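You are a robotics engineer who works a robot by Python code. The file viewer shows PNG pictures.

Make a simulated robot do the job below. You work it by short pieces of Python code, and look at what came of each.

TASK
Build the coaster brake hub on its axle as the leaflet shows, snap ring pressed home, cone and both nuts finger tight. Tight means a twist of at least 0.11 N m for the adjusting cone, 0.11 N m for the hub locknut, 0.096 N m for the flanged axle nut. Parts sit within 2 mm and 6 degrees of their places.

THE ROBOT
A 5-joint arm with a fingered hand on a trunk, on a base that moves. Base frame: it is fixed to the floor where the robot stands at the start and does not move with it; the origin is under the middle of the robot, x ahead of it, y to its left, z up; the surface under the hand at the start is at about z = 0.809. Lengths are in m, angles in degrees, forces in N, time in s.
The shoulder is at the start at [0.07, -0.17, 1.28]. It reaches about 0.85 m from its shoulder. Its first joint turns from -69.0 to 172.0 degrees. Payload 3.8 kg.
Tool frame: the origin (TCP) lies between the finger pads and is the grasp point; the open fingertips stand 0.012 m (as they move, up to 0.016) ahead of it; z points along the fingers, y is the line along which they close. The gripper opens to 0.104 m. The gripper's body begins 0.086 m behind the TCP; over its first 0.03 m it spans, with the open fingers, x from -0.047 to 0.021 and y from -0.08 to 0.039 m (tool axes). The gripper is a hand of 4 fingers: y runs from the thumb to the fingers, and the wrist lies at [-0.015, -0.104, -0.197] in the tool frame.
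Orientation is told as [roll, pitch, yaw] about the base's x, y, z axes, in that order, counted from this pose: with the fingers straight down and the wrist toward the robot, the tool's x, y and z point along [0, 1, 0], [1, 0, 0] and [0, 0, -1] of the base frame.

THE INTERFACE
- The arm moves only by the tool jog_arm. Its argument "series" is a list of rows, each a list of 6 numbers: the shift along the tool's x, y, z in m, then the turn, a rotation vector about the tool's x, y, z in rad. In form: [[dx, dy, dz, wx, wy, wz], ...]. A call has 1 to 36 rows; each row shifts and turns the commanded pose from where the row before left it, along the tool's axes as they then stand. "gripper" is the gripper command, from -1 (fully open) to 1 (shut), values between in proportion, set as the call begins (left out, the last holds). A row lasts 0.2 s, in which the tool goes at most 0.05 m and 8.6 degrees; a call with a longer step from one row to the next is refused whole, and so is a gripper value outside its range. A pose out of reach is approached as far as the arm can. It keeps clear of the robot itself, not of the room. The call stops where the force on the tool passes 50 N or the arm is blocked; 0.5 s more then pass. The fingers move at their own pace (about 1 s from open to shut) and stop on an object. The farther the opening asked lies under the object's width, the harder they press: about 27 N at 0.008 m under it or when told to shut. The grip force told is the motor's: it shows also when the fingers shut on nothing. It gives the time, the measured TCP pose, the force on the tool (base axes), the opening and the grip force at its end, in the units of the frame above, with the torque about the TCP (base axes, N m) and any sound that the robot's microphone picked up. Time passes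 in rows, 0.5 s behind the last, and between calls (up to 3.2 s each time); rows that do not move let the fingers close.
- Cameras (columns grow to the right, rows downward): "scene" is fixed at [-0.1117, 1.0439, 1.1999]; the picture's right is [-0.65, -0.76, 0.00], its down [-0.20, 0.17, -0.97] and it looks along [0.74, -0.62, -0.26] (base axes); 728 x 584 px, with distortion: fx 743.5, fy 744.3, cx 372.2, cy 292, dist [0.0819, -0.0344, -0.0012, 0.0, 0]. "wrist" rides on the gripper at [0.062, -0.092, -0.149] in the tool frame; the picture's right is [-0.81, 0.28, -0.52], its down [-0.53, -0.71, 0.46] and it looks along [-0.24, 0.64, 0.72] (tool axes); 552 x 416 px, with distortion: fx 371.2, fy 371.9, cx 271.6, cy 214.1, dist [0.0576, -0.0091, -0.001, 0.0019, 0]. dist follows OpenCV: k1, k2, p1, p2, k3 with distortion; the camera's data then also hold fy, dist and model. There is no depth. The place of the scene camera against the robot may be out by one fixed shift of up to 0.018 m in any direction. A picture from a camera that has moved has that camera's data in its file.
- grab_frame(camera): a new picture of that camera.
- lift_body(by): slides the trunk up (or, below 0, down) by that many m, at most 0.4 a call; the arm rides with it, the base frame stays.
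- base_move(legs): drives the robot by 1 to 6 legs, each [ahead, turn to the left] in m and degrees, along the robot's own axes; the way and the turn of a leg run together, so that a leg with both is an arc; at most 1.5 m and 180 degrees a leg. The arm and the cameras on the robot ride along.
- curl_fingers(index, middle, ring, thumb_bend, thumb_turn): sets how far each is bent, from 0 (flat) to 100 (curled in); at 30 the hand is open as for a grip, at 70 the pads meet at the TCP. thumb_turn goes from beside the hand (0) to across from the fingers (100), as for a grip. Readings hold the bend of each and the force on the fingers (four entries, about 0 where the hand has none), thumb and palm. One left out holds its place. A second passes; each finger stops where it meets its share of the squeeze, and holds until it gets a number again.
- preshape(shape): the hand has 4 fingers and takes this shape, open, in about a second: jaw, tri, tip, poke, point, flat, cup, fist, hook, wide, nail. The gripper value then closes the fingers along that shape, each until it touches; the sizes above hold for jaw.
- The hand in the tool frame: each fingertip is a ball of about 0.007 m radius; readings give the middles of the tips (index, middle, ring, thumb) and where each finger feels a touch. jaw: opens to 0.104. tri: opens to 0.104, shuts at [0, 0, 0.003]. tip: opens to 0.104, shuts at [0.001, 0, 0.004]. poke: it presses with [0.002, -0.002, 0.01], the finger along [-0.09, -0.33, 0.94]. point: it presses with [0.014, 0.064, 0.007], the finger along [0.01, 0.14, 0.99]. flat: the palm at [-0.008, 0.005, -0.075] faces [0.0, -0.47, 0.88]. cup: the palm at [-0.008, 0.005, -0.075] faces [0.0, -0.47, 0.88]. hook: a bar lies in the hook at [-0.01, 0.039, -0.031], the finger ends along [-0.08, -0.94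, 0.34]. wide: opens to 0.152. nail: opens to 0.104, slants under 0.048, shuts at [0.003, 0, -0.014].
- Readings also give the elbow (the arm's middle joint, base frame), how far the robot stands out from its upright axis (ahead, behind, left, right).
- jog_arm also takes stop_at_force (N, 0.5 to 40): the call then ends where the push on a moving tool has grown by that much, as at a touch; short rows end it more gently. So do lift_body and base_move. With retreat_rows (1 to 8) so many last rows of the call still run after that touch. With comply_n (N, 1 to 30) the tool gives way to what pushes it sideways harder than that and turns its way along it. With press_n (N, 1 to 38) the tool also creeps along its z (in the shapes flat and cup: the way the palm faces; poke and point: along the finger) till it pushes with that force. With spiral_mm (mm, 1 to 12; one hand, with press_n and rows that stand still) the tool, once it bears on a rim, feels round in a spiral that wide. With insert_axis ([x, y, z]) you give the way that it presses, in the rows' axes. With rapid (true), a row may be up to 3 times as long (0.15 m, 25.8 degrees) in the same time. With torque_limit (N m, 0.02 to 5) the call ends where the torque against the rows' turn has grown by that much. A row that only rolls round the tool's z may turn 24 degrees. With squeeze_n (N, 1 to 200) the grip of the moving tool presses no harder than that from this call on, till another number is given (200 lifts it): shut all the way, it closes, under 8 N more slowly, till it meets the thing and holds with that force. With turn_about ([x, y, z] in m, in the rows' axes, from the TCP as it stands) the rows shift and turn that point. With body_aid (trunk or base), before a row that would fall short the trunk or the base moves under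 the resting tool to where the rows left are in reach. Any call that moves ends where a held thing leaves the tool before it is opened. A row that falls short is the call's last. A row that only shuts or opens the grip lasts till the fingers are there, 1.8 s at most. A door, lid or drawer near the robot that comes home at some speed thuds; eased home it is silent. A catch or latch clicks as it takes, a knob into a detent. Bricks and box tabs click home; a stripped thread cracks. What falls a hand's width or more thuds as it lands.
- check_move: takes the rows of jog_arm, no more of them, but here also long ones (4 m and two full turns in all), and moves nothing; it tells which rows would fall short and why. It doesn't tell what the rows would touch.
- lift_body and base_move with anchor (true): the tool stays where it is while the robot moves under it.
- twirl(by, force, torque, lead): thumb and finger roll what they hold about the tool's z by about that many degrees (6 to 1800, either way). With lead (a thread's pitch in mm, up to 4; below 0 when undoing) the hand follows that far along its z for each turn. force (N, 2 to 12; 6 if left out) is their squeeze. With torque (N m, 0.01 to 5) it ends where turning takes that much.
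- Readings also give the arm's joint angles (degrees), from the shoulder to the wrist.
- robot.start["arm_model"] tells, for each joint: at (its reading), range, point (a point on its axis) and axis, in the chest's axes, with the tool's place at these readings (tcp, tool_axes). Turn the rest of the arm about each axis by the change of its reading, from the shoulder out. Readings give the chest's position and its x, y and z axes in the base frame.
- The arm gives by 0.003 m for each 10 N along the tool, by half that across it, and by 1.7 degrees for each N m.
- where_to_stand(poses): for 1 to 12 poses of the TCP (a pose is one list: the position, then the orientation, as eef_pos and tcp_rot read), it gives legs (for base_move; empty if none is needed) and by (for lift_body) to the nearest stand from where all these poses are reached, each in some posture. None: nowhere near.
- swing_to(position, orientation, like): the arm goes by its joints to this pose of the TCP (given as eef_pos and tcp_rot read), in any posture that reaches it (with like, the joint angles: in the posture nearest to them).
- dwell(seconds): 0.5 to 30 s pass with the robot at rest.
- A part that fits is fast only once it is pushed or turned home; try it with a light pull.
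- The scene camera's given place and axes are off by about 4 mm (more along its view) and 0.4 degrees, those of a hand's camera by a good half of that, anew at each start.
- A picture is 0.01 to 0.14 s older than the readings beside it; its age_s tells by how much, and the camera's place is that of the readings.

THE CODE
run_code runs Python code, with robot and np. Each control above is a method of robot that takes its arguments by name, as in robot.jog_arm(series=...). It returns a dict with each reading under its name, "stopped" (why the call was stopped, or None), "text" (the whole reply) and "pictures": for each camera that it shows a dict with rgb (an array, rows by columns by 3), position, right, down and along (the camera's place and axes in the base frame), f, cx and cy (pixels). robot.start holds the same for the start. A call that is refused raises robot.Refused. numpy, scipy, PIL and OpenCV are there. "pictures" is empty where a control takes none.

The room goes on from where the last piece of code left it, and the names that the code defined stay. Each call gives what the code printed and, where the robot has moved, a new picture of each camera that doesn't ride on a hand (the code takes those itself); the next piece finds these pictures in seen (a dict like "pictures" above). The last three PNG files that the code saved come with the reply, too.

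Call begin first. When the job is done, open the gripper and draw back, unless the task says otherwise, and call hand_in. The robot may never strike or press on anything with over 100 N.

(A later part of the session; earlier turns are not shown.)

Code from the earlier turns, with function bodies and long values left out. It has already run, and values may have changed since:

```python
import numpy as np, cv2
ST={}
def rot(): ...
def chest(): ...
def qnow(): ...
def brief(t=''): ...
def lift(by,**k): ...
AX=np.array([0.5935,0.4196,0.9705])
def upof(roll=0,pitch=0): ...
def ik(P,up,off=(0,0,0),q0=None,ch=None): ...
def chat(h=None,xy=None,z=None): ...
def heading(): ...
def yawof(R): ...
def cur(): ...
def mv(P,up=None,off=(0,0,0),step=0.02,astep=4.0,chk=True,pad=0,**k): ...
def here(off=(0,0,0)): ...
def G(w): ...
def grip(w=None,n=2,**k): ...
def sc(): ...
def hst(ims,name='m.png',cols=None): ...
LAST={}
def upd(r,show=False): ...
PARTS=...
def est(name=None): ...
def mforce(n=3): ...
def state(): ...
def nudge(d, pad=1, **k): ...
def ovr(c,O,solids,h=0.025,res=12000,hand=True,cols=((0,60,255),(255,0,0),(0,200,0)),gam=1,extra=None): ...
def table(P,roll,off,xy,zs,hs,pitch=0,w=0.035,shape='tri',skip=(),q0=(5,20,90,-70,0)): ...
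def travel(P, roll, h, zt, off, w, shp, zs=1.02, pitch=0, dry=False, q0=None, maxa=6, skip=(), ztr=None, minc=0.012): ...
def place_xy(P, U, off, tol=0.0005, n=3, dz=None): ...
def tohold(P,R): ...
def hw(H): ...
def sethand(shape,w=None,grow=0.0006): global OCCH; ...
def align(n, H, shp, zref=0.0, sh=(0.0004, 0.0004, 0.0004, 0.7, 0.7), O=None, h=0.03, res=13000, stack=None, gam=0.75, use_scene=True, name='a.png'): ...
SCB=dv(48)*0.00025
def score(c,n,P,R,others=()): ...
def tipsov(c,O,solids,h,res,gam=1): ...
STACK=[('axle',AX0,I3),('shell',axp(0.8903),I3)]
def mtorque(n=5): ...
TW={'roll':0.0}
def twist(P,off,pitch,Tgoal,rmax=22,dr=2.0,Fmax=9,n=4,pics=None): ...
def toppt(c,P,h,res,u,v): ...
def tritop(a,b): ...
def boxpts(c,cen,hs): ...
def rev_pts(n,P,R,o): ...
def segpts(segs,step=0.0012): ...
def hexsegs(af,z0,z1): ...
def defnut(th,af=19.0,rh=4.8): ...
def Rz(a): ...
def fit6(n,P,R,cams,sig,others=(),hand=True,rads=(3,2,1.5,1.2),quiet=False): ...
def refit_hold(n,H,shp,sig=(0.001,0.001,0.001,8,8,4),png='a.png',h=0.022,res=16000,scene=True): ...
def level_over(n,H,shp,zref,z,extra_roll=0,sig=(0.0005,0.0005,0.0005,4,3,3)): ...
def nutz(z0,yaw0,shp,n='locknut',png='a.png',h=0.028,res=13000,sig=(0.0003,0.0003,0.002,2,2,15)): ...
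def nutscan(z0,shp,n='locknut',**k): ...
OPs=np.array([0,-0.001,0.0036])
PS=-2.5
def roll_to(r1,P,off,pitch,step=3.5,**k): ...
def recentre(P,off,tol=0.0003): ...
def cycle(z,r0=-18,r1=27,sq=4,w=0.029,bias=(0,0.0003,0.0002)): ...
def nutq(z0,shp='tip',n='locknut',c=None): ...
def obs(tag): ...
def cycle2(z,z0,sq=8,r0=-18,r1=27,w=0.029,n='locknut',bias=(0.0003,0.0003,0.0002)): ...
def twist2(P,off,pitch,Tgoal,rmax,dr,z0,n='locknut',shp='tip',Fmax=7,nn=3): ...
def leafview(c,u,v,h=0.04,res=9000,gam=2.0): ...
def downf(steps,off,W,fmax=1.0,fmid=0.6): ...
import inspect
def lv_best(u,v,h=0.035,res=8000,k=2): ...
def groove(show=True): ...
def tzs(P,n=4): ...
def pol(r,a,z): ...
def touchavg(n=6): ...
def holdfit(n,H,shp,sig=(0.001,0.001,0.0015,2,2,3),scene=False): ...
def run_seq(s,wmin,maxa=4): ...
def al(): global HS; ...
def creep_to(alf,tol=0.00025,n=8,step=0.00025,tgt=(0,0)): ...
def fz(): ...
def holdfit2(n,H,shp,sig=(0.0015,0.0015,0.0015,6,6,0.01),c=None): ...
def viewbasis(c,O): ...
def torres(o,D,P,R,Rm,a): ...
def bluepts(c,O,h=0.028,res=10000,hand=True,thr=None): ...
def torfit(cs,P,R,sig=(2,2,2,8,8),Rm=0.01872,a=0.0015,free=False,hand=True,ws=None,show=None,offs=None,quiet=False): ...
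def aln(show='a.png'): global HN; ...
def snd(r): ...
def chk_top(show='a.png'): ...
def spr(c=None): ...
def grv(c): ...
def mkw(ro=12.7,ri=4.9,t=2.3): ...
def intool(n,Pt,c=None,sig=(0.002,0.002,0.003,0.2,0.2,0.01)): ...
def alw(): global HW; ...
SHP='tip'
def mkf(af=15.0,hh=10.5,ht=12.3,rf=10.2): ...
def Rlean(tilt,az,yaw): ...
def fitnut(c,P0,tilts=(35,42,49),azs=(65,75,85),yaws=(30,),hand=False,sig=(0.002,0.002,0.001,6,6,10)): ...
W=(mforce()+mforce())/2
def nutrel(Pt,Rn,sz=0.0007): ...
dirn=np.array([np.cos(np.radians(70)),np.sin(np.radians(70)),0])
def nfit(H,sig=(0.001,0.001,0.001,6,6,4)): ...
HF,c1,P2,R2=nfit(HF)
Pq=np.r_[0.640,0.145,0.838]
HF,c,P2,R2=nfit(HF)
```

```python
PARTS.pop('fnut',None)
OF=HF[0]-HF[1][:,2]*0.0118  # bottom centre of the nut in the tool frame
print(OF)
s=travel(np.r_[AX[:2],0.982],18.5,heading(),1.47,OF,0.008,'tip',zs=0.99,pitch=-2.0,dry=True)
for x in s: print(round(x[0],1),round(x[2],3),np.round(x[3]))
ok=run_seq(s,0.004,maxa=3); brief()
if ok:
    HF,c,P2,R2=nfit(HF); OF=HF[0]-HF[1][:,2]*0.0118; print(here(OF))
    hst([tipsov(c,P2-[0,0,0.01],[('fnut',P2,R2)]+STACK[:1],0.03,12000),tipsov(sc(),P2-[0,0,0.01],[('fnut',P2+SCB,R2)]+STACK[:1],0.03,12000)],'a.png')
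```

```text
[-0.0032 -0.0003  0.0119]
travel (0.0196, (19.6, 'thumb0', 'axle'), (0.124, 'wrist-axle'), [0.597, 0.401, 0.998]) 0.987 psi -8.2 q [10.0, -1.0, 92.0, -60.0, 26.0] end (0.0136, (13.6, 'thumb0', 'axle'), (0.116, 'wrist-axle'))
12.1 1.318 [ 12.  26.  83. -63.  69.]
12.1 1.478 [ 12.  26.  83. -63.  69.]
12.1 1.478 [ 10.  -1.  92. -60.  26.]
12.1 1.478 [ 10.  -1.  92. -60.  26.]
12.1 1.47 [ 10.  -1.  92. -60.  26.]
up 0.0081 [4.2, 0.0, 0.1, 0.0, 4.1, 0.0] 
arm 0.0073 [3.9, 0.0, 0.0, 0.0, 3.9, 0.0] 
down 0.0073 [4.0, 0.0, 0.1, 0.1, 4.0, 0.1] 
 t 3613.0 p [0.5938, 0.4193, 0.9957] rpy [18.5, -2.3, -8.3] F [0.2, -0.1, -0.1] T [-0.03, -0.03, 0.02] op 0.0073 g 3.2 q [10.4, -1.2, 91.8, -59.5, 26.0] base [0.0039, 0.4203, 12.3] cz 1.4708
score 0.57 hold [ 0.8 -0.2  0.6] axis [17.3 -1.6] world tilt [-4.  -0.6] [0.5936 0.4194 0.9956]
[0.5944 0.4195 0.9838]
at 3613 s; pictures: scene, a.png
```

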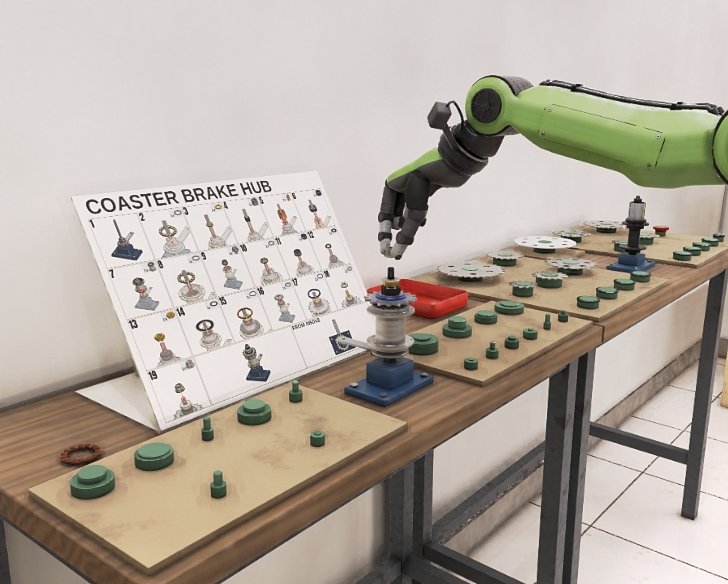

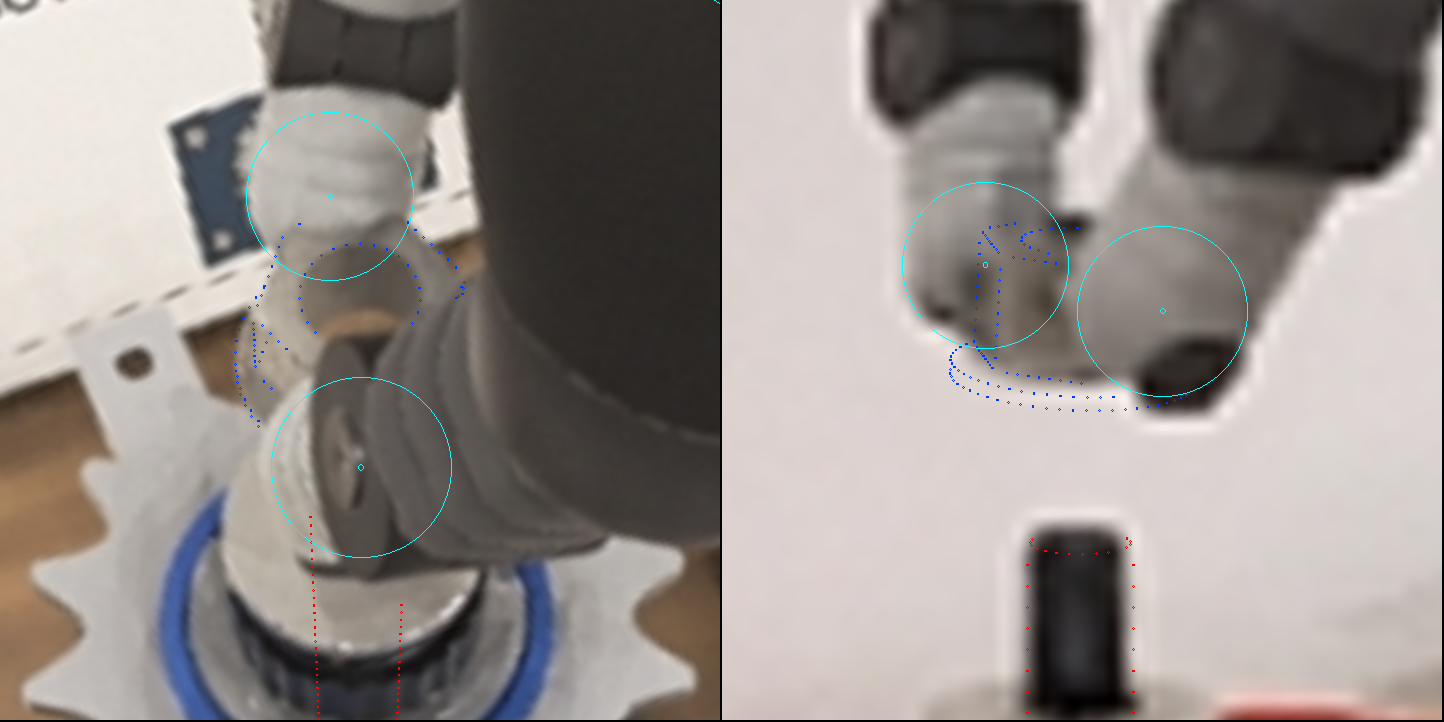

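```python
P,R=hw(HF); c=est()
o=np.array(c['position']); ray=(o-P)/np.linalg.norm(o-P)
HF=tohold(P+ray*0.0014,R)
HF=refit_hold('fnut',HF,'tip',[0.001,0.001,0.001,4,4,4],h=0.022,res=16000)
HF=refit_hold('fnut',HF,'tip',[0.0007,0.0007,0.0007,3,3,3],h=0.022,res=16000)
OF=HF[0]-HF[1][:,2]*0.0118; print(here(OF))
```

```text
hold [ 1.4 -1.1 -0.9] [ 0.307 -0.005 -0.952] world tilt [-2.5 -0.2] P [0.5926 0.4196 0.9972] scb [-0.3 -0.4  0. ]
hold [ 1.4 -1.1 -1. ] [ 0.304  0.006 -0.953] world tilt [-2.  -0.5] P [0.5926 0.4196 0.9973] scb [-0.4 -0.4 -0. ]
[0.593  0.4197 0.9855]
at 3613 s; pictures: a.png
```

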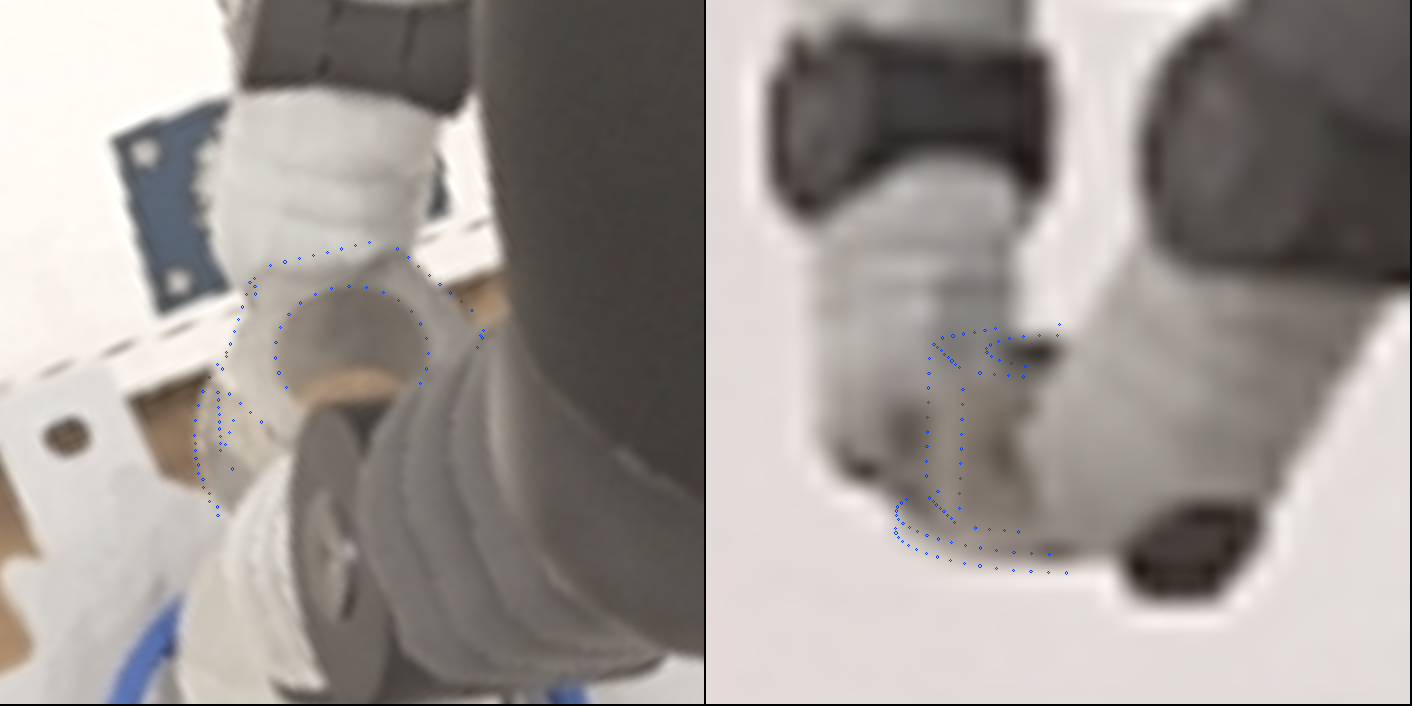

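```python
UF=upof(18.2,-0.3); est()
mv(np.r_[AX[:2],0.984],UF,OF,step=0.01,chk=False,pad=1); place_xy(np.r_[AX[:2],0.984],UF,OF)
W=(mforce()+mforce())/2
ok=downf([0.009],OF,W)
def alf():
    global HF,OF
    e=align('fnut',HF,'tip',-0.0118,h=0.022,res=16000); HF=LAST['H']; OF=HF[0]-HF[1][:,2]*0.0118; return e
e=alf()
if np.abs(e).max()>0.0004:
    nudge(np.r_[-e*0.8,0]); e=alf()
```

```text
[0.5954 0.4185 0.9763] [-0.26 -0.04  0.03] [4.0, 0.1, 0.0, 0.1, 4.0, 0.0] 
n 70 off [ 0.75 -0.87] z 0.975 dhold [-0.  -0.   0.1] cam [-0.1 -0.1 -0.4] axis [-0.4  0. ]
n 70 off [ 0.83 -0.93] z 0.975 dhold [-0.  0. -0.] cam [-0.1 -0.  -0.4] axis [-0.8  0.5]
at 3618 s; pictures: scene, a.png
```

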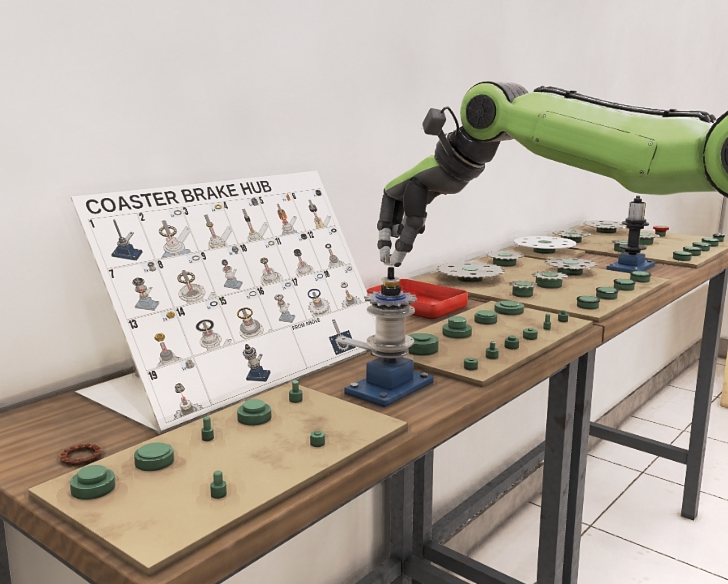

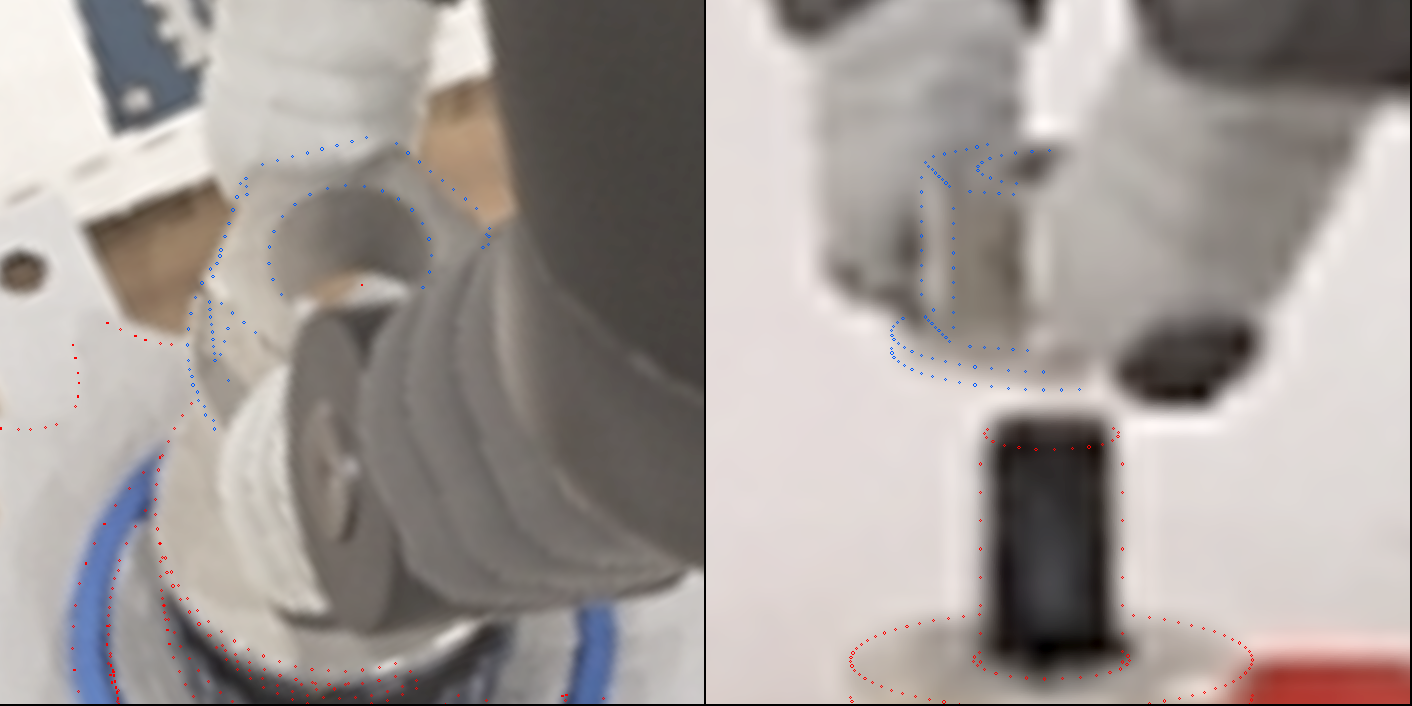

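```python
e=creep_to(alf,tol=0.0004,n=6,step=0.0004); print(e)
if np.abs(e).max()<0.0006:
    W=(mforce()+mforce()+mforce())/3
    ok=downf([0.003,0.001,0.001,0.001,0.001,0.001],OF,W,fmax=0.9)
    e=alf()
```

```text
n 70 off [ 0.87 -1.02] z 0.975 dhold [-0.  0.  0.] cam [-0.1 -0.1 -0.4] axis [-1.2  1. ]
n 71 off [ 0.15 -0.5 ] z 0.975 dhold [-0.  0.  0.] cam [ 0.  -0.2 -0.4] axis [-1.5  1.3]
n 71 off [ 0.07 -0.41] z 0.9748 dhold [ 0.1 -0.  -0.1] cam [ 0.  -0.1 -0.4] axis [-1.8  1.8]
n 71 off [ 0.23 -0.5 ] z 0.9745 dhold [ 0.1 -0.  -0.2] cam [ 0.1 -0.2 -0.4] axis [-2.1  2.2]
n 71 off [ 0.43 -0.55] z 0.9742 dhold [ 0.1 -0.  -0.2] cam [ 0.  -0.2 -0.5] axis [-2.4  2.4]
n 71 off [1.03 0.05] z 0.9744 dhold [-0.1  0.   0.3] cam [ 0.  -0.1 -0.3] axis [-2.7  2.4]
n 73 off [-0.09 -0.19] z 0.9743 dhold [-0.1  0.   0. ] cam [-0.  -0.1 -0.4] axis [-3.2  2.6]
[-0.0001 -0.0002]
[0.5926 0.4202 0.9728] [ 0.17 -0.1   0.21] [3.8, 0.0, 0.0, 0.0, 3.7, 0.1] 
[0.593  0.4198 0.9718] [ 0.01  0.11 -0.31] [3.7, 0.1, 0.0, 0.0, 3.6, 0.0] 
[0.5931 0.4188 0.9697] [-0.28 -0.12  0.12] [3.9, 0.0, 0.1, 0.0, 3.7, 0.0] 
[0.5931 0.4188 0.9698] [ 0.28 -0.2   0.2 ] [3.6, 0.0, 0.0, 0.0, 3.7, 0.0] 
[0.5928 0.4186 0.9682] [ 0.23 -0.12 -0.1 ] [4.3, 0.0, 0.1, 0.0, 3.8, 0.0] 
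[0.5939 0.4195 0.9678] [0.17 0.23 0.21] [4.2, 0.0, 0.1, 0.0, 4.0, 0.1] 
n 67 off [ 0.06 -0.5 ] z 0.9671 dhold [-0.2 -0.1  0.3] cam [-0.1 -0.2 -0.4] axis [-3.2  1.8]
at 3631 s; pictures: scene, a.png
```

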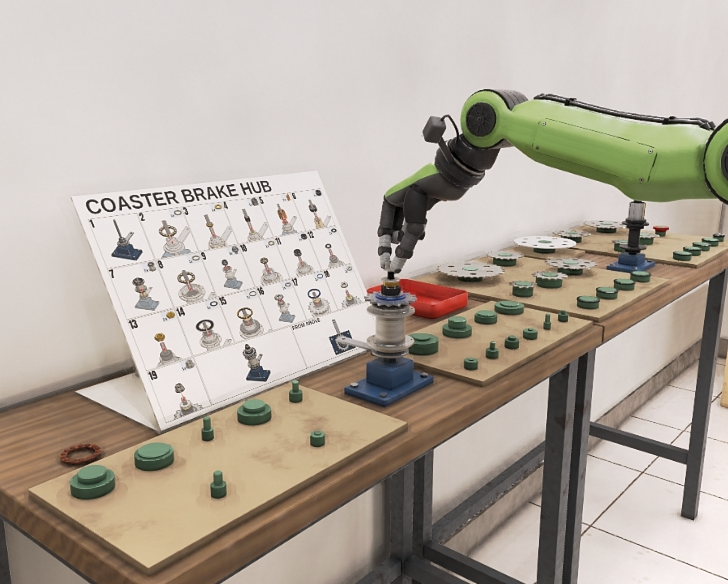

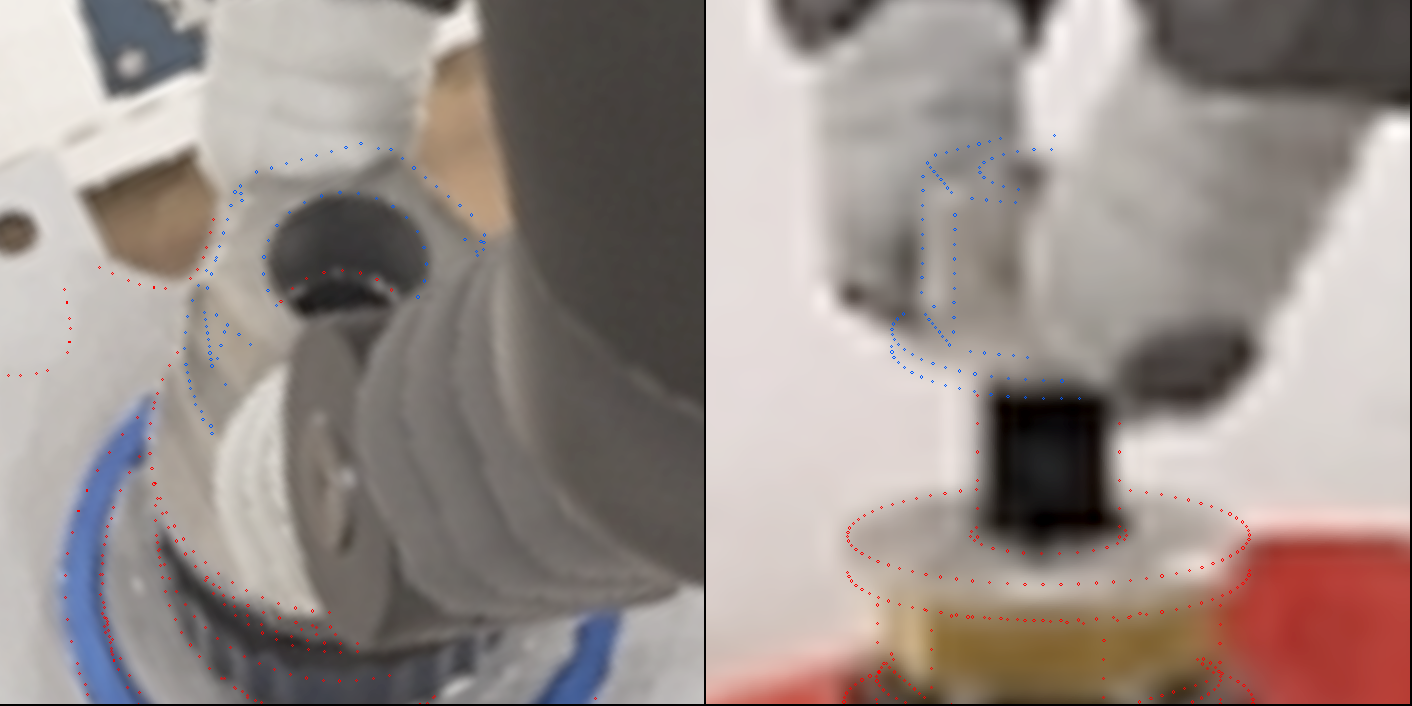

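```python
ok=downf([0.002,0.0015,0.001,0.001,0.0008,0.0008,0.0008,0.0008,0.0008,0.0008],OF,W,fmax=1.0)
e=alf(); touchavg(2)
```

```text
[0.5939 0.4185 0.9653] [ 0.29  0.71 -0.12] [4.2, 0.1, 0.0, 0.1, 4.0, 0.0] 
[0.5945 0.4213 0.9639] [0.34 0.83 0.37] [4.1, 0.0, 0.0, 0.1, 4.0, 0.0] 
[0.5933 0.4205 0.9627] [ 0.5  -0.3   0.28] [4.2, 0.1, 0.1, 0.0, 3.8, 0.0] 
[0.5934 0.4201 0.9624] [-0.02  0.1   0.08] [4.1, 0.0, 0.0, 0.1, 4.0, 0.0] 
[0.5934 0.4201 0.9624] [ 0.01  0.19 -0.29] [4.0, 0.0, 0.0, 0.0, 4.0, 0.0] 
[0.5937 0.42   0.9601] [ 0.17  0.59 -0.53] [4.1, 0.1, 0.1, 0.1, 3.8, 0.0] 
[0.5938 0.4199 0.9599] [ 0.26  0.62 -0.42] [4.1, 0.0, 0.0, 0.1, 4.1, 0.1] 
[0.5925 0.4192 0.959 ] [0.1  0.58 1.24] [5.1, 0.1, 0.0, 0.0, 4.1, 0.0] 
n 66 off [ 0.08 -0.27] z 0.9594 dhold [-0.1 -0.1  0. ] cam [-0.  -0.3 -0.5] axis [-3.1  1.9]
touch [[-0.1, 7.8, 6.0], [nan, nan, nan], [nan, nan, nan], [0.9, -7.5, 3.0]] tips [[0.6, 12.6, 4.4], [-7.7, -2.7, -53.6], [1.1, -13.4, 3.5]] f [5.3 0.  0.  0.1 3.9 0. ] op 0.0088
at 3643 s; pictures: scene, a.png
```

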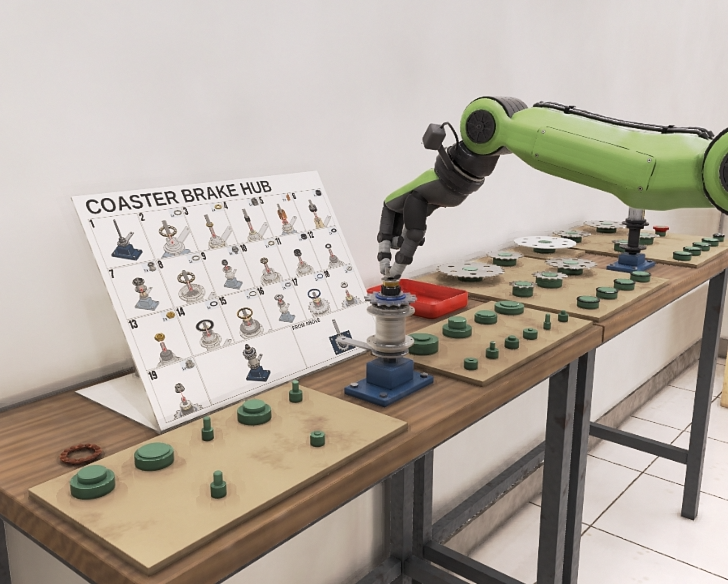

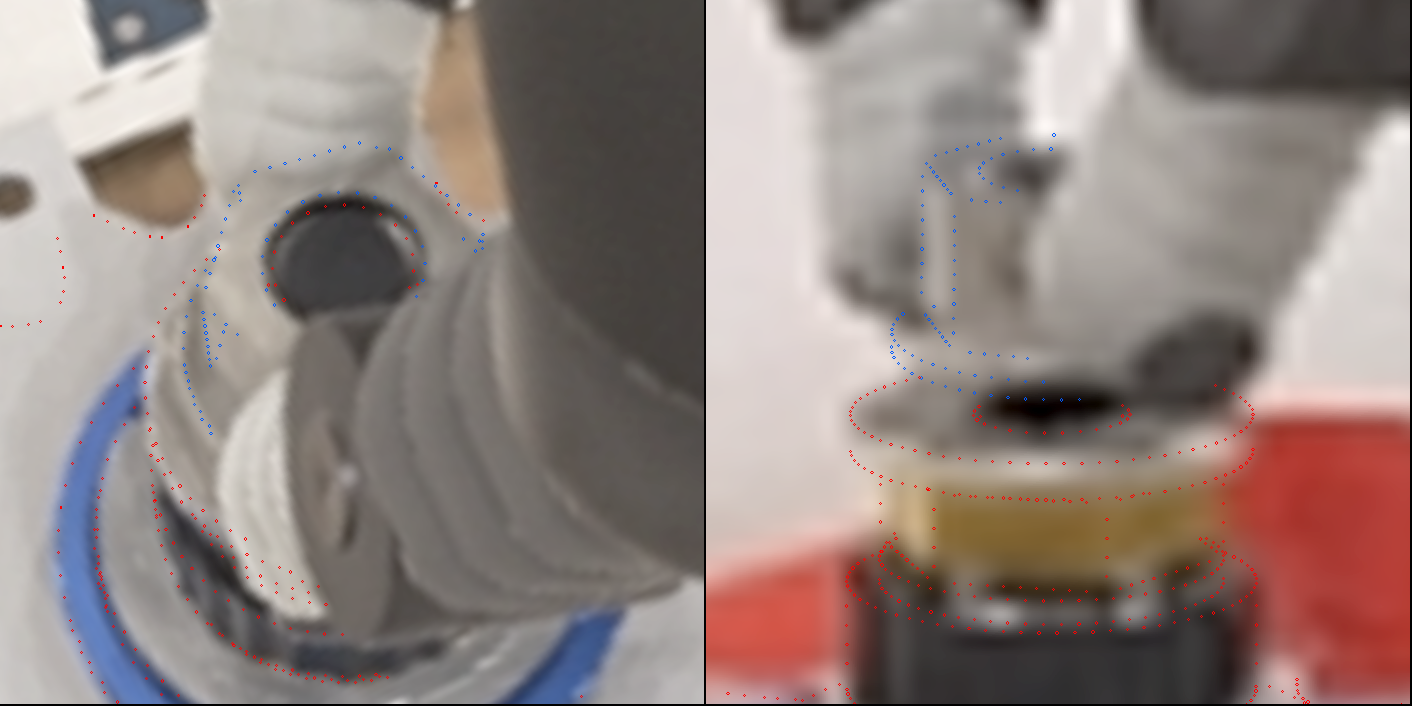

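```python
est(); Pn_=here(OPs); print(Pn_, PS)
TW['roll']=18.2
zp=0.9668
roll_to(27,np.r_[AX[:2],Pn_[2]],OPs,-1.0,step=3); print(tzs(np.r_[AX[:2],zp]),ST['finger forces'])
grip(0.026,3); print(ST['finger forces'])
roll_to(27.01,np.r_[AX[:2],zp],OPs,PS,step=3)
o,c=nutq(0.9712,n='fnut'); print(o,yawof(rot()))
def shownut(o,c):
    Pm=np.r_[AX[:2],o[2]]; O=np.r_[AX[:2],0.962]
    hst([ovr(c,O,[('fnut',Pm,Rz(o[1]))]+STACK,0.024,15000),ovr(sc(),O,[('fnut',Pm+SCB,Rz(o[1]))],0.024,15000)],'a.png')
shownut(o,c)
```

```text
[0.5934 0.42   0.9663] -2.5
(np.float64(0.01767849999999998), array([ 0.5275, -0.1625,  1.5375])) [5.4, 0.0, 0.0, 0.1, 4.1, 0.0]
[0.1, 0.0, 0.0, 0.0, 0.1, 0.1]
(0.5705332570316953, np.float64(51.88654961611), np.float64(0.9706489939962912)) -17.800000000000004
at 3648 s; pictures: scene, a.png
```

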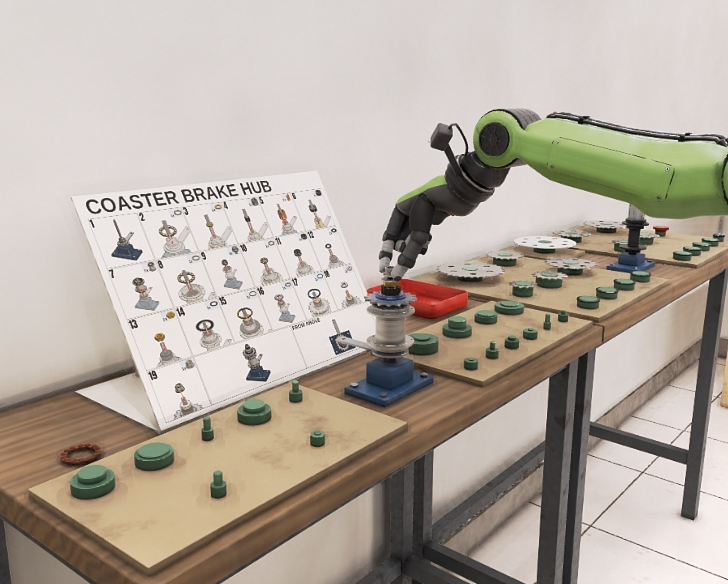

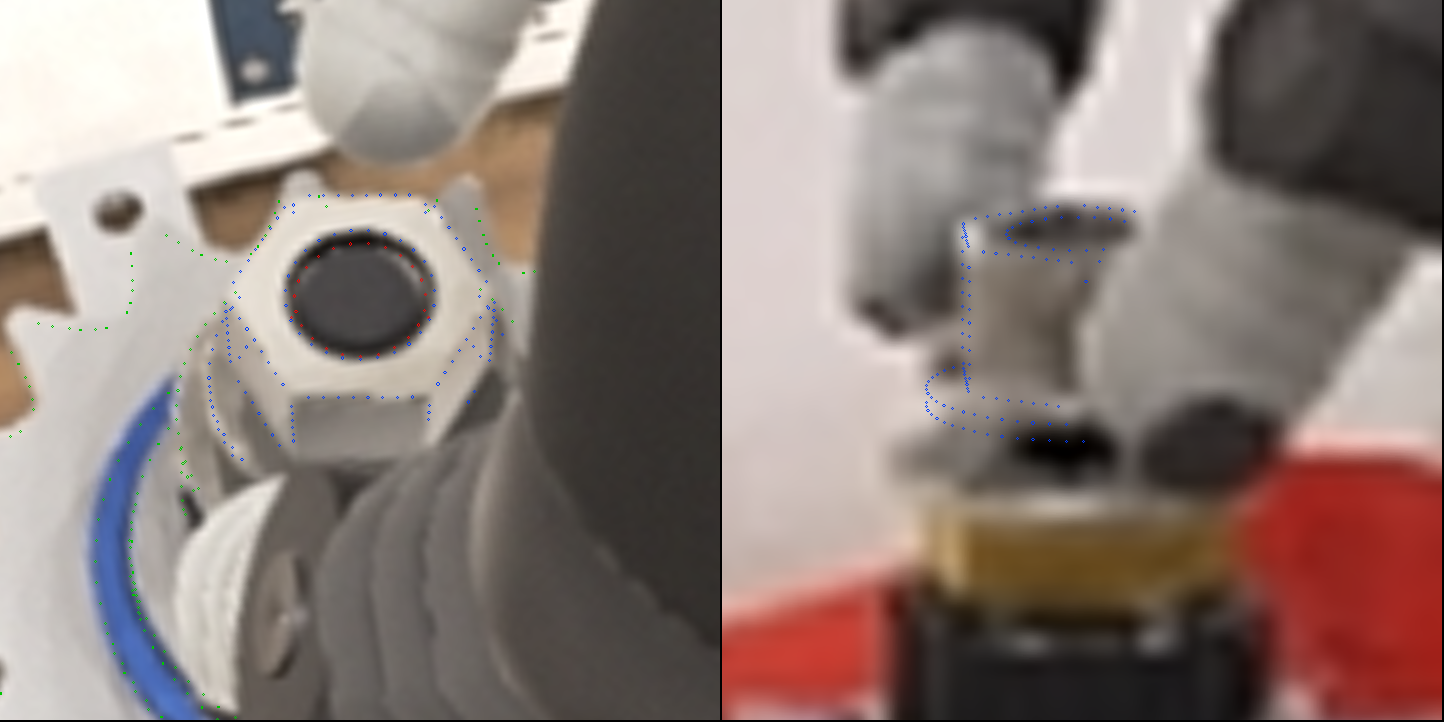

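```python
ztop=0.9710; NCY=0
for i in range(3):
    Tz,fol,zz=cycle2(ztop-0.0038,ztop,sq=5,w=0.026,n='fnut'); NCY+=1
    ztop-=0.0002
    if Tz>0.06: break
o,c=nutq(ztop,n='fnut'); print(o); shownut(o,c)
```

```text
nut 51 -> 14 (psi 9) -> 54  z 0.9709 0.9705 Tz -0.005 0.025 F [-0.  -0.4 -1.3] [-0.2  0.   0.6] op 8.0 5.1 5.3
nut 53 -> 14 (psi 9) -> 55  z 0.9707 0.9702 Tz 0.020 0.010 F [ 0.4 -0.1 -0.5] [-0.6  0.1 -0.1] op 11.5 4.5 4.9
nut 56 -> 15 (psi 9) -> 58  z 0.9706 0.9702 Tz 0.015 0.050 F [-0.9  0.2 -0.6] [0.7 0.8 0.3] op 12.1 4.7 4.1
(0.5936078246506467, np.float64(57.61069779545939), np.float64(0.9701364380213084))
at 3685 s; pictures: scene, a.png
```

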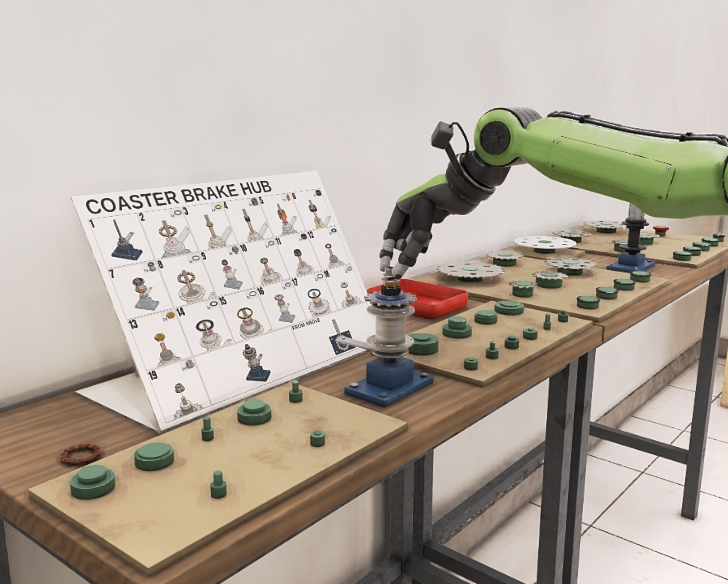

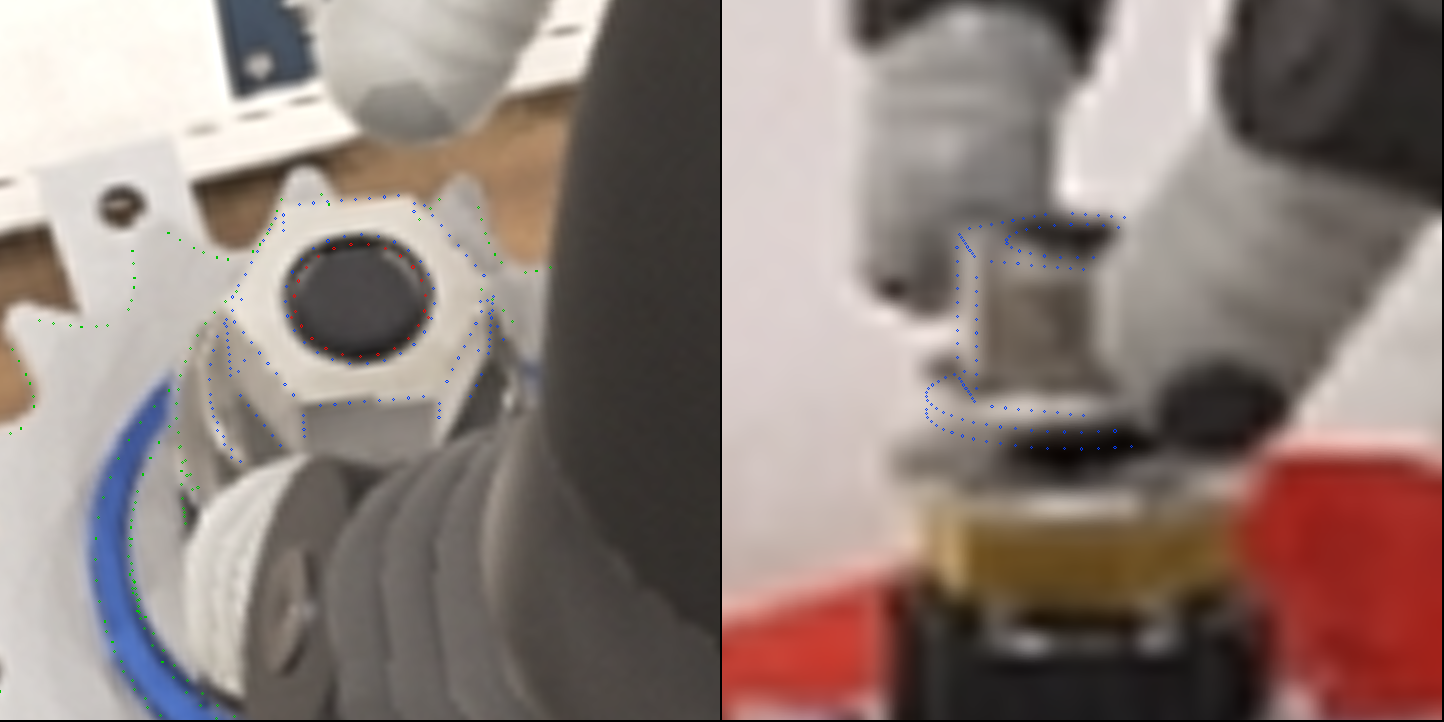

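```python
def psitab(z,off,pitch):
    h0,xy,z0,q=state(); ch=chat(h0,xy,z0); out={}
    for rng in (np.arange(0,28,1.0),np.arange(0,-27,-1.0)):
        qq=q
        for r_ in rng:
            qq,e,R=ik(np.r_[AX[:2],z],upof(r_,pitch),np.array(off),qq,ch); out[r_]=yawof(R)
    ks=sorted(out); return np.array(ks),np.array([out[k] for k in ks])
RS,PSI=psitab(0.9665,OPs,PS); print(RS[::6],np.round(PSI[::6]))
def pick_r0(yaw):
    d=(yaw-PSI+30)%60-30
    k=np.where((np.abs(d)<7)&(RS>=-24))[0]; return float(RS[k[0]])
for i in range(8):
    o,c=nutq(ztop,n='fnut'); r0=pick_r0(o[1]); print('r0',r0,end=' ')
    Tz,fol,zz=cycle2(ztop-0.0038,ztop,sq=5,r0=r0,w=0.026,n='fnut'); NCY+=1
    ztop=0.7*(ztop-0.00018)+0.3*(zz+0.0003)
    if Tz>0.075: break
o,c=nutq(ztop,n='fnut'); print(o,ztop); shownut(o,c)
```

```text
[-26. -20. -14.  -8.  -2.   4.  10.  16.  22.] [ 48.  42.  35.  27.  19.  10.   2.  -5. -12.]
r0 9.0 nut 57 -> 54 (psi -8) -> 47  z 0.9703 0.9700 Tz 0.010 0.015 F [-1.7 -1.3  0.3] [-0.8 -0.3  0. ] op 12.3 4.0 4.3
r0 -24.0 nut 48 -> 14 (psi 13) -> 54  z 0.9701 0.9699 Tz 0.045 0.005 F [-0.1 -0.2  0. ] [ 0.9 -0.4  0.5] op 8.1 5.8 5.0
r0 11.0 nut 59 -> 51 (psi -10) -> 47  z 0.9703 0.9699 Tz 0.015 0.005 F [ 0.4  1.  -0.1] [0.7 0.5 0.9] op 7.2 5.3 5.1
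r0 -24.0 nut 47 -> 21 (psi 13) -> 56  z 0.9702 0.9695 Tz 0.015 0.000 F [-1.  -0.2  0. ] [-1.6  0.4  0.9] op 8.7 2.9 4.6
r0 10.0 nut 56 -> 53 (psi -9) -> 46  z 0.9699 0.9697 Tz 0.030 0.000 F [ 1.   0.3 -0.1] [ 2.5 -0.4  0.6] op 9.3 7.0 4.7
r0 -24.0 nut 47 -> 20 (psi 13) -> 55  z 0.9700 0.9695 Tz -0.005 0.025 F [ 0.  -1.2  0.7] [-0.1  0.1  0.3] op 10.4 3.2 3.2
r0 10.0 nut 56 -> 54 (psi -9) -> 46  z 0.9697 0.9695 Tz 0.015 0.015 F [ 0.3 -0.6  0.1] [ 0.7 -0.2  0.3] op 6.8 6.7 5.7
r0 -24.0 nut 45 -> 21 (psi 13) -> 2  z 0.9700 0.9694 Tz 0.005 0.010 F [-0.5 -0.2  0.4] [-0.9  0.9  1.1] op 14.2 2.2 3.4
(0.5879458986560617, np.float64(2.1958243053643876), np.float64(0.9693886295523705)) 0.9694706797017953
at 3776 s; pictures: scene, a.png
```

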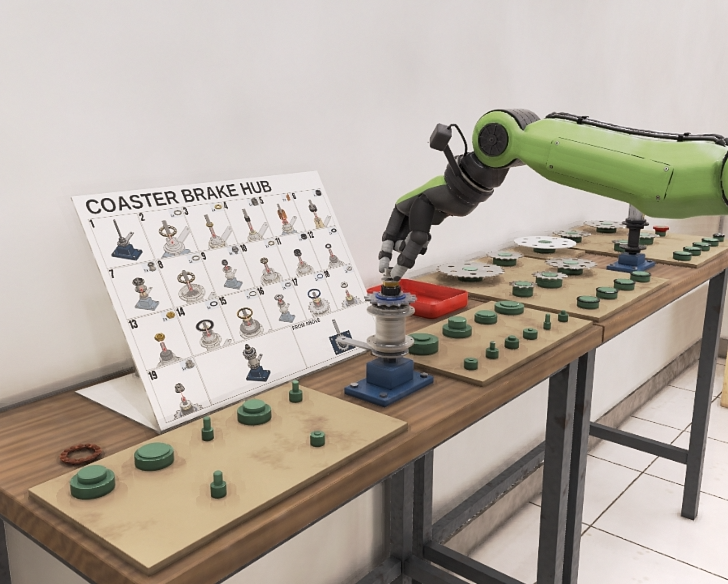

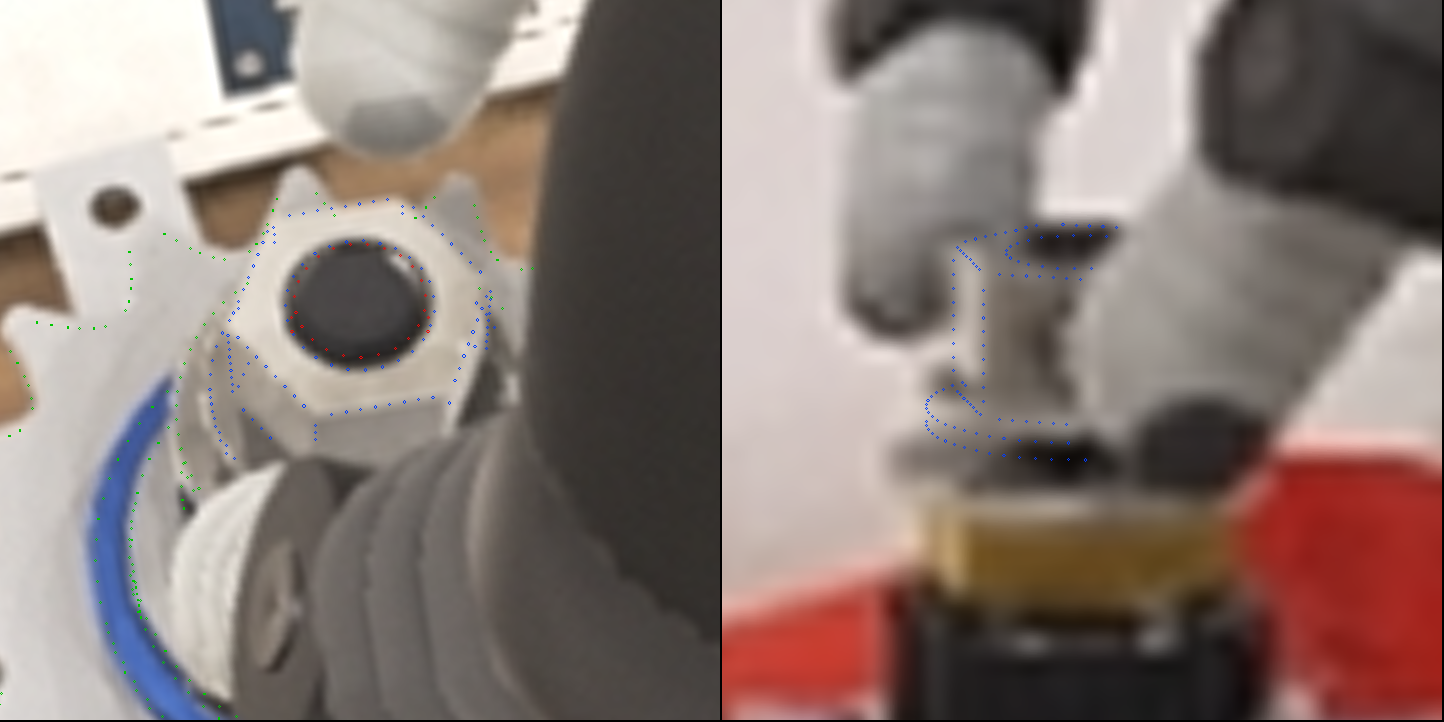

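```python
def pick_r0(yaw):
    d=(yaw-41+30)%60-30
    if -3<=d<=17: return -19.0
    d=(yaw-PSI+30)%60-30
    k=np.where((np.abs(d)<5)&(RS>=-19))[0]; return float(RS[k[0]])
for i in range(9):
    o,c=nutq(ztop,n='fnut'); r0=pick_r0(o[1]); print('r0',r0,end=' ')
    Tz,fol,zz=cycle2(ztop-0.0038,ztop,sq=6,r0=r0,w=0.026,n='fnut'); NCY+=1
    ztop=0.7*(ztop-0.00018)+0.3*(zz+0.0003)
    if Tz>0.075: break
o,c=nutq(ztop,n='fnut'); print(o,ztop); shownut(o,c)
```

```text
r0 6.0 nut 3 -> 2 (psi -6) -> 46  z 0.9698 0.9692 Tz 0.025 0.000 F [-0.1  0.1  0. ] [-0.5  1.3  0.3] op 12.0 4.6 5.4
r0 -19.0 nut 46 -> 15 (psi 9) -> 53  z 0.9696 0.9690 Tz 0.010 0.005 F [-0.2 -2.2 -0.3] [ 0.1 -0.   0.1] op 12.7 5.6 5.4
r0 -19.0 nut 53 -> 45 (psi 9) -> 20  z 0.9694 0.9692 Tz 0.000 0.005 F [-0.5  3.4  0.4] [3.5 5.5 1. ] op 10.4 7.4 4.5
r0 -6.0 nut 21 -> 5 (psi 1) -> 47  z 0.9696 0.9688 Tz 0.010 0.000 F [1.  0.8 1.6] [-0.3  0.7  0.3] op 12.4 6.0 6.0
r0 -19.0 nut 47 -> 14 (psi 10) -> 59  z 0.9693 0.9688 Tz -0.005 0.040 F [ 0.2 -0.3  0.5] [0.6 0.3 0.7] op 11.6 3.3 3.3
r0 9.0 nut 59 -> 55 (psi -8) -> 46  z 0.9691 0.9687 Tz 0.010 0.005 F [0.  0.  0.2] [0.  0.8 0.1] op 9.5 5.5 5.4
r0 -19.0 nut 46 -> 18 (psi 10) -> 6  z 0.9689 0.9686 Tz 0.000 -0.015 F [ 1.4  0.1 -0.1] [1.9 3.8 0.2] op 8.1 6.8 6.0
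r0 4.0 nut 6 -> 56 (psi -5) -> 50  z 0.9690 0.9685 Tz 0.035 0.040 F [-0.1  2.4  0.5] [0.8 0.5 1.7] op 9.9 6.7 5.9
r0 -19.0 nut 49 -> 27 (psi 10) -> 59  z 0.9688 0.9684 Tz 0.040 0.005 F [ 1.  -0.3  0.5] [0.5 0.5 0. ] op 10.7 3.4 3.4
(0.5455551480137247, np.float64(59.03683872394629), np.float64(0.9683605776548264)) 0.9685129177608695
at 3879 s; pictures: scene, a.png
```

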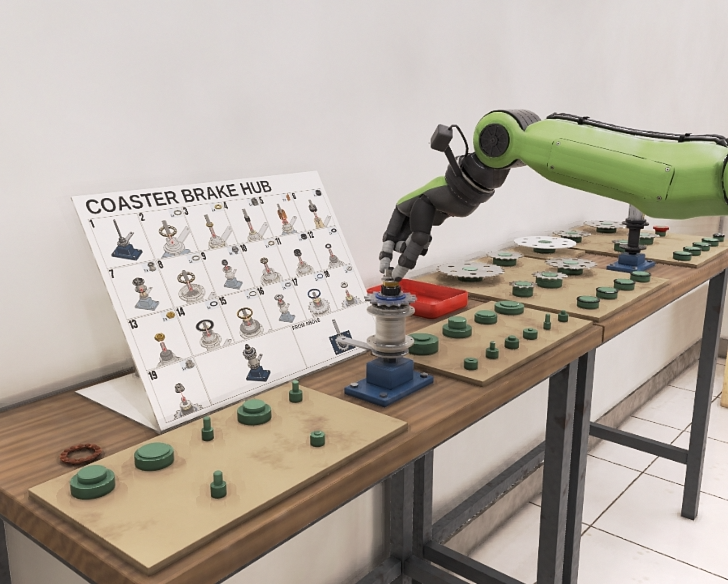

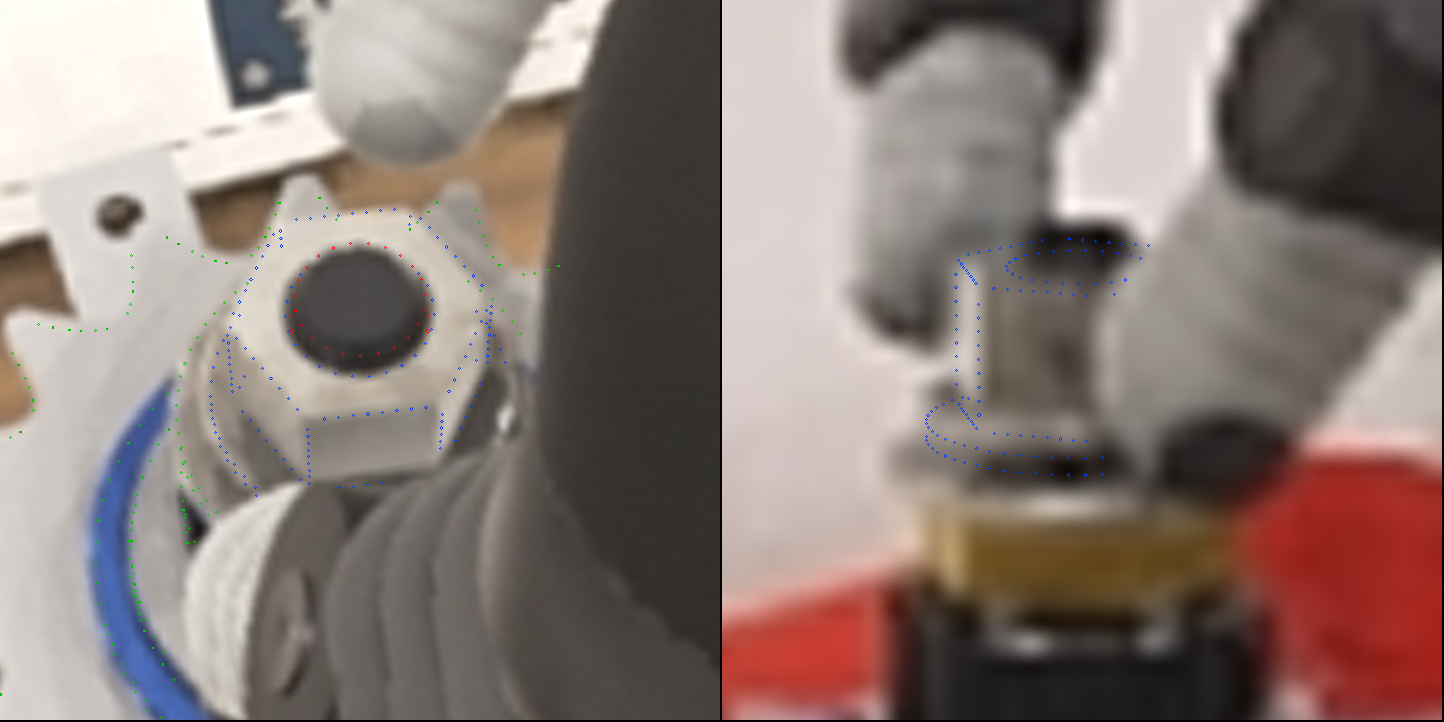

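```python
for i in range(10):
    o,c=nutq(ztop,n='fnut'); r0=pick_r0(o[1]); print('r0',r0,end=' ')
    Tz,fol,zz=cycle2(ztop-0.0036,ztop,sq=5,r0=r0,w=0.026,n='fnut'); NCY+=1
    ztop=0.7*(ztop-0.00012)+0.3*(zz+0.0003)
    if Tz>0.075: break
o,c=nutq(ztop,n='fnut'); print(o,ztop); shownut(o,c)
```

```text
r0 9.0 nut 59 -> 57 (psi -8) -> 49  z 0.9686 0.9684 Tz 0.005 0.015 F [-0.4  0.1 -0.1] [-0.6  0.4 -0. ] op 11.5 3.6 4.7
r0 -19.0 nut 49 -> 15 (psi 10) -> 57  z 0.9685 0.9682 Tz -0.005 0.020 F [ 0.6 -0.5  0.2] [1.6 0.4 0.3] op 11.1 4.3 3.0
r0 -19.0 nut 56 -> 16 (psi 9) -> 56  z 0.9684 0.9681 Tz 0.040 0.050 F [1.5 0.3 0.2] [-0.9  0.9  0.3] op 9.3 4.8 5.9
r0 -19.0 nut 55 -> 31 (psi 10) -> 16  z 0.9685 0.9680 Tz 0.000 -0.005 F [-0.8  2.5  0.1] [1.8 5.2 0.4] op 10.8 6.1 5.1
r0 -3.0 nut 17 -> 8 (psi -1) -> 47  z 0.9688 0.9677 Tz 0.030 0.020 F [-0.   0.1  0.1] [ 0.3 -1.2 -0.1] op 8.1 5.5 4.9
r0 -19.0 nut 49 -> 45 (psi 10) -> 17  z 0.9685 0.9680 Tz -0.040 0.020 F [-0.6  2.6 -0.6] [1.4 6.5 1.2] op 9.7 6.8 5.9
r0 -4.0 nut 18 -> 6 (psi -0) -> 45  z 0.9686 0.9677 Tz 0.015 -0.020 F [-0.5  0.3  0. ] [-0.4  0.2  0.1] op 8.0 5.2 5.5
r0 -19.0 nut 46 -> 14 (psi 10) -> 52  z 0.9679 0.9674 Tz 0.015 0.015 F [ 2.  -0.4  0.4] [2.6 0.8 0.5] op 9.7 6.5 3.6
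r0 -19.0 nut 52 -> 33 (psi 10) -> 18  z 0.9676 0.9674 Tz 0.005 0.005 F [0.1 4.4 0. ] [3.8 6.  0.5] op 10.5 7.1 3.8
r0 -5.0 nut 19 -> 3 (psi 0) -> 51  z 0.9687 0.9673 Tz 0.020 0.030 F [1.  0.  2.2] [0.5 0.3 0.7] op 9.1 6.4 5.4
(0.5355064346157105, np.float64(50.9240481580446), np.float64(0.9672986088873191)) 0.9675979797721456
at 3997 s; pictures: scene, a.png
```

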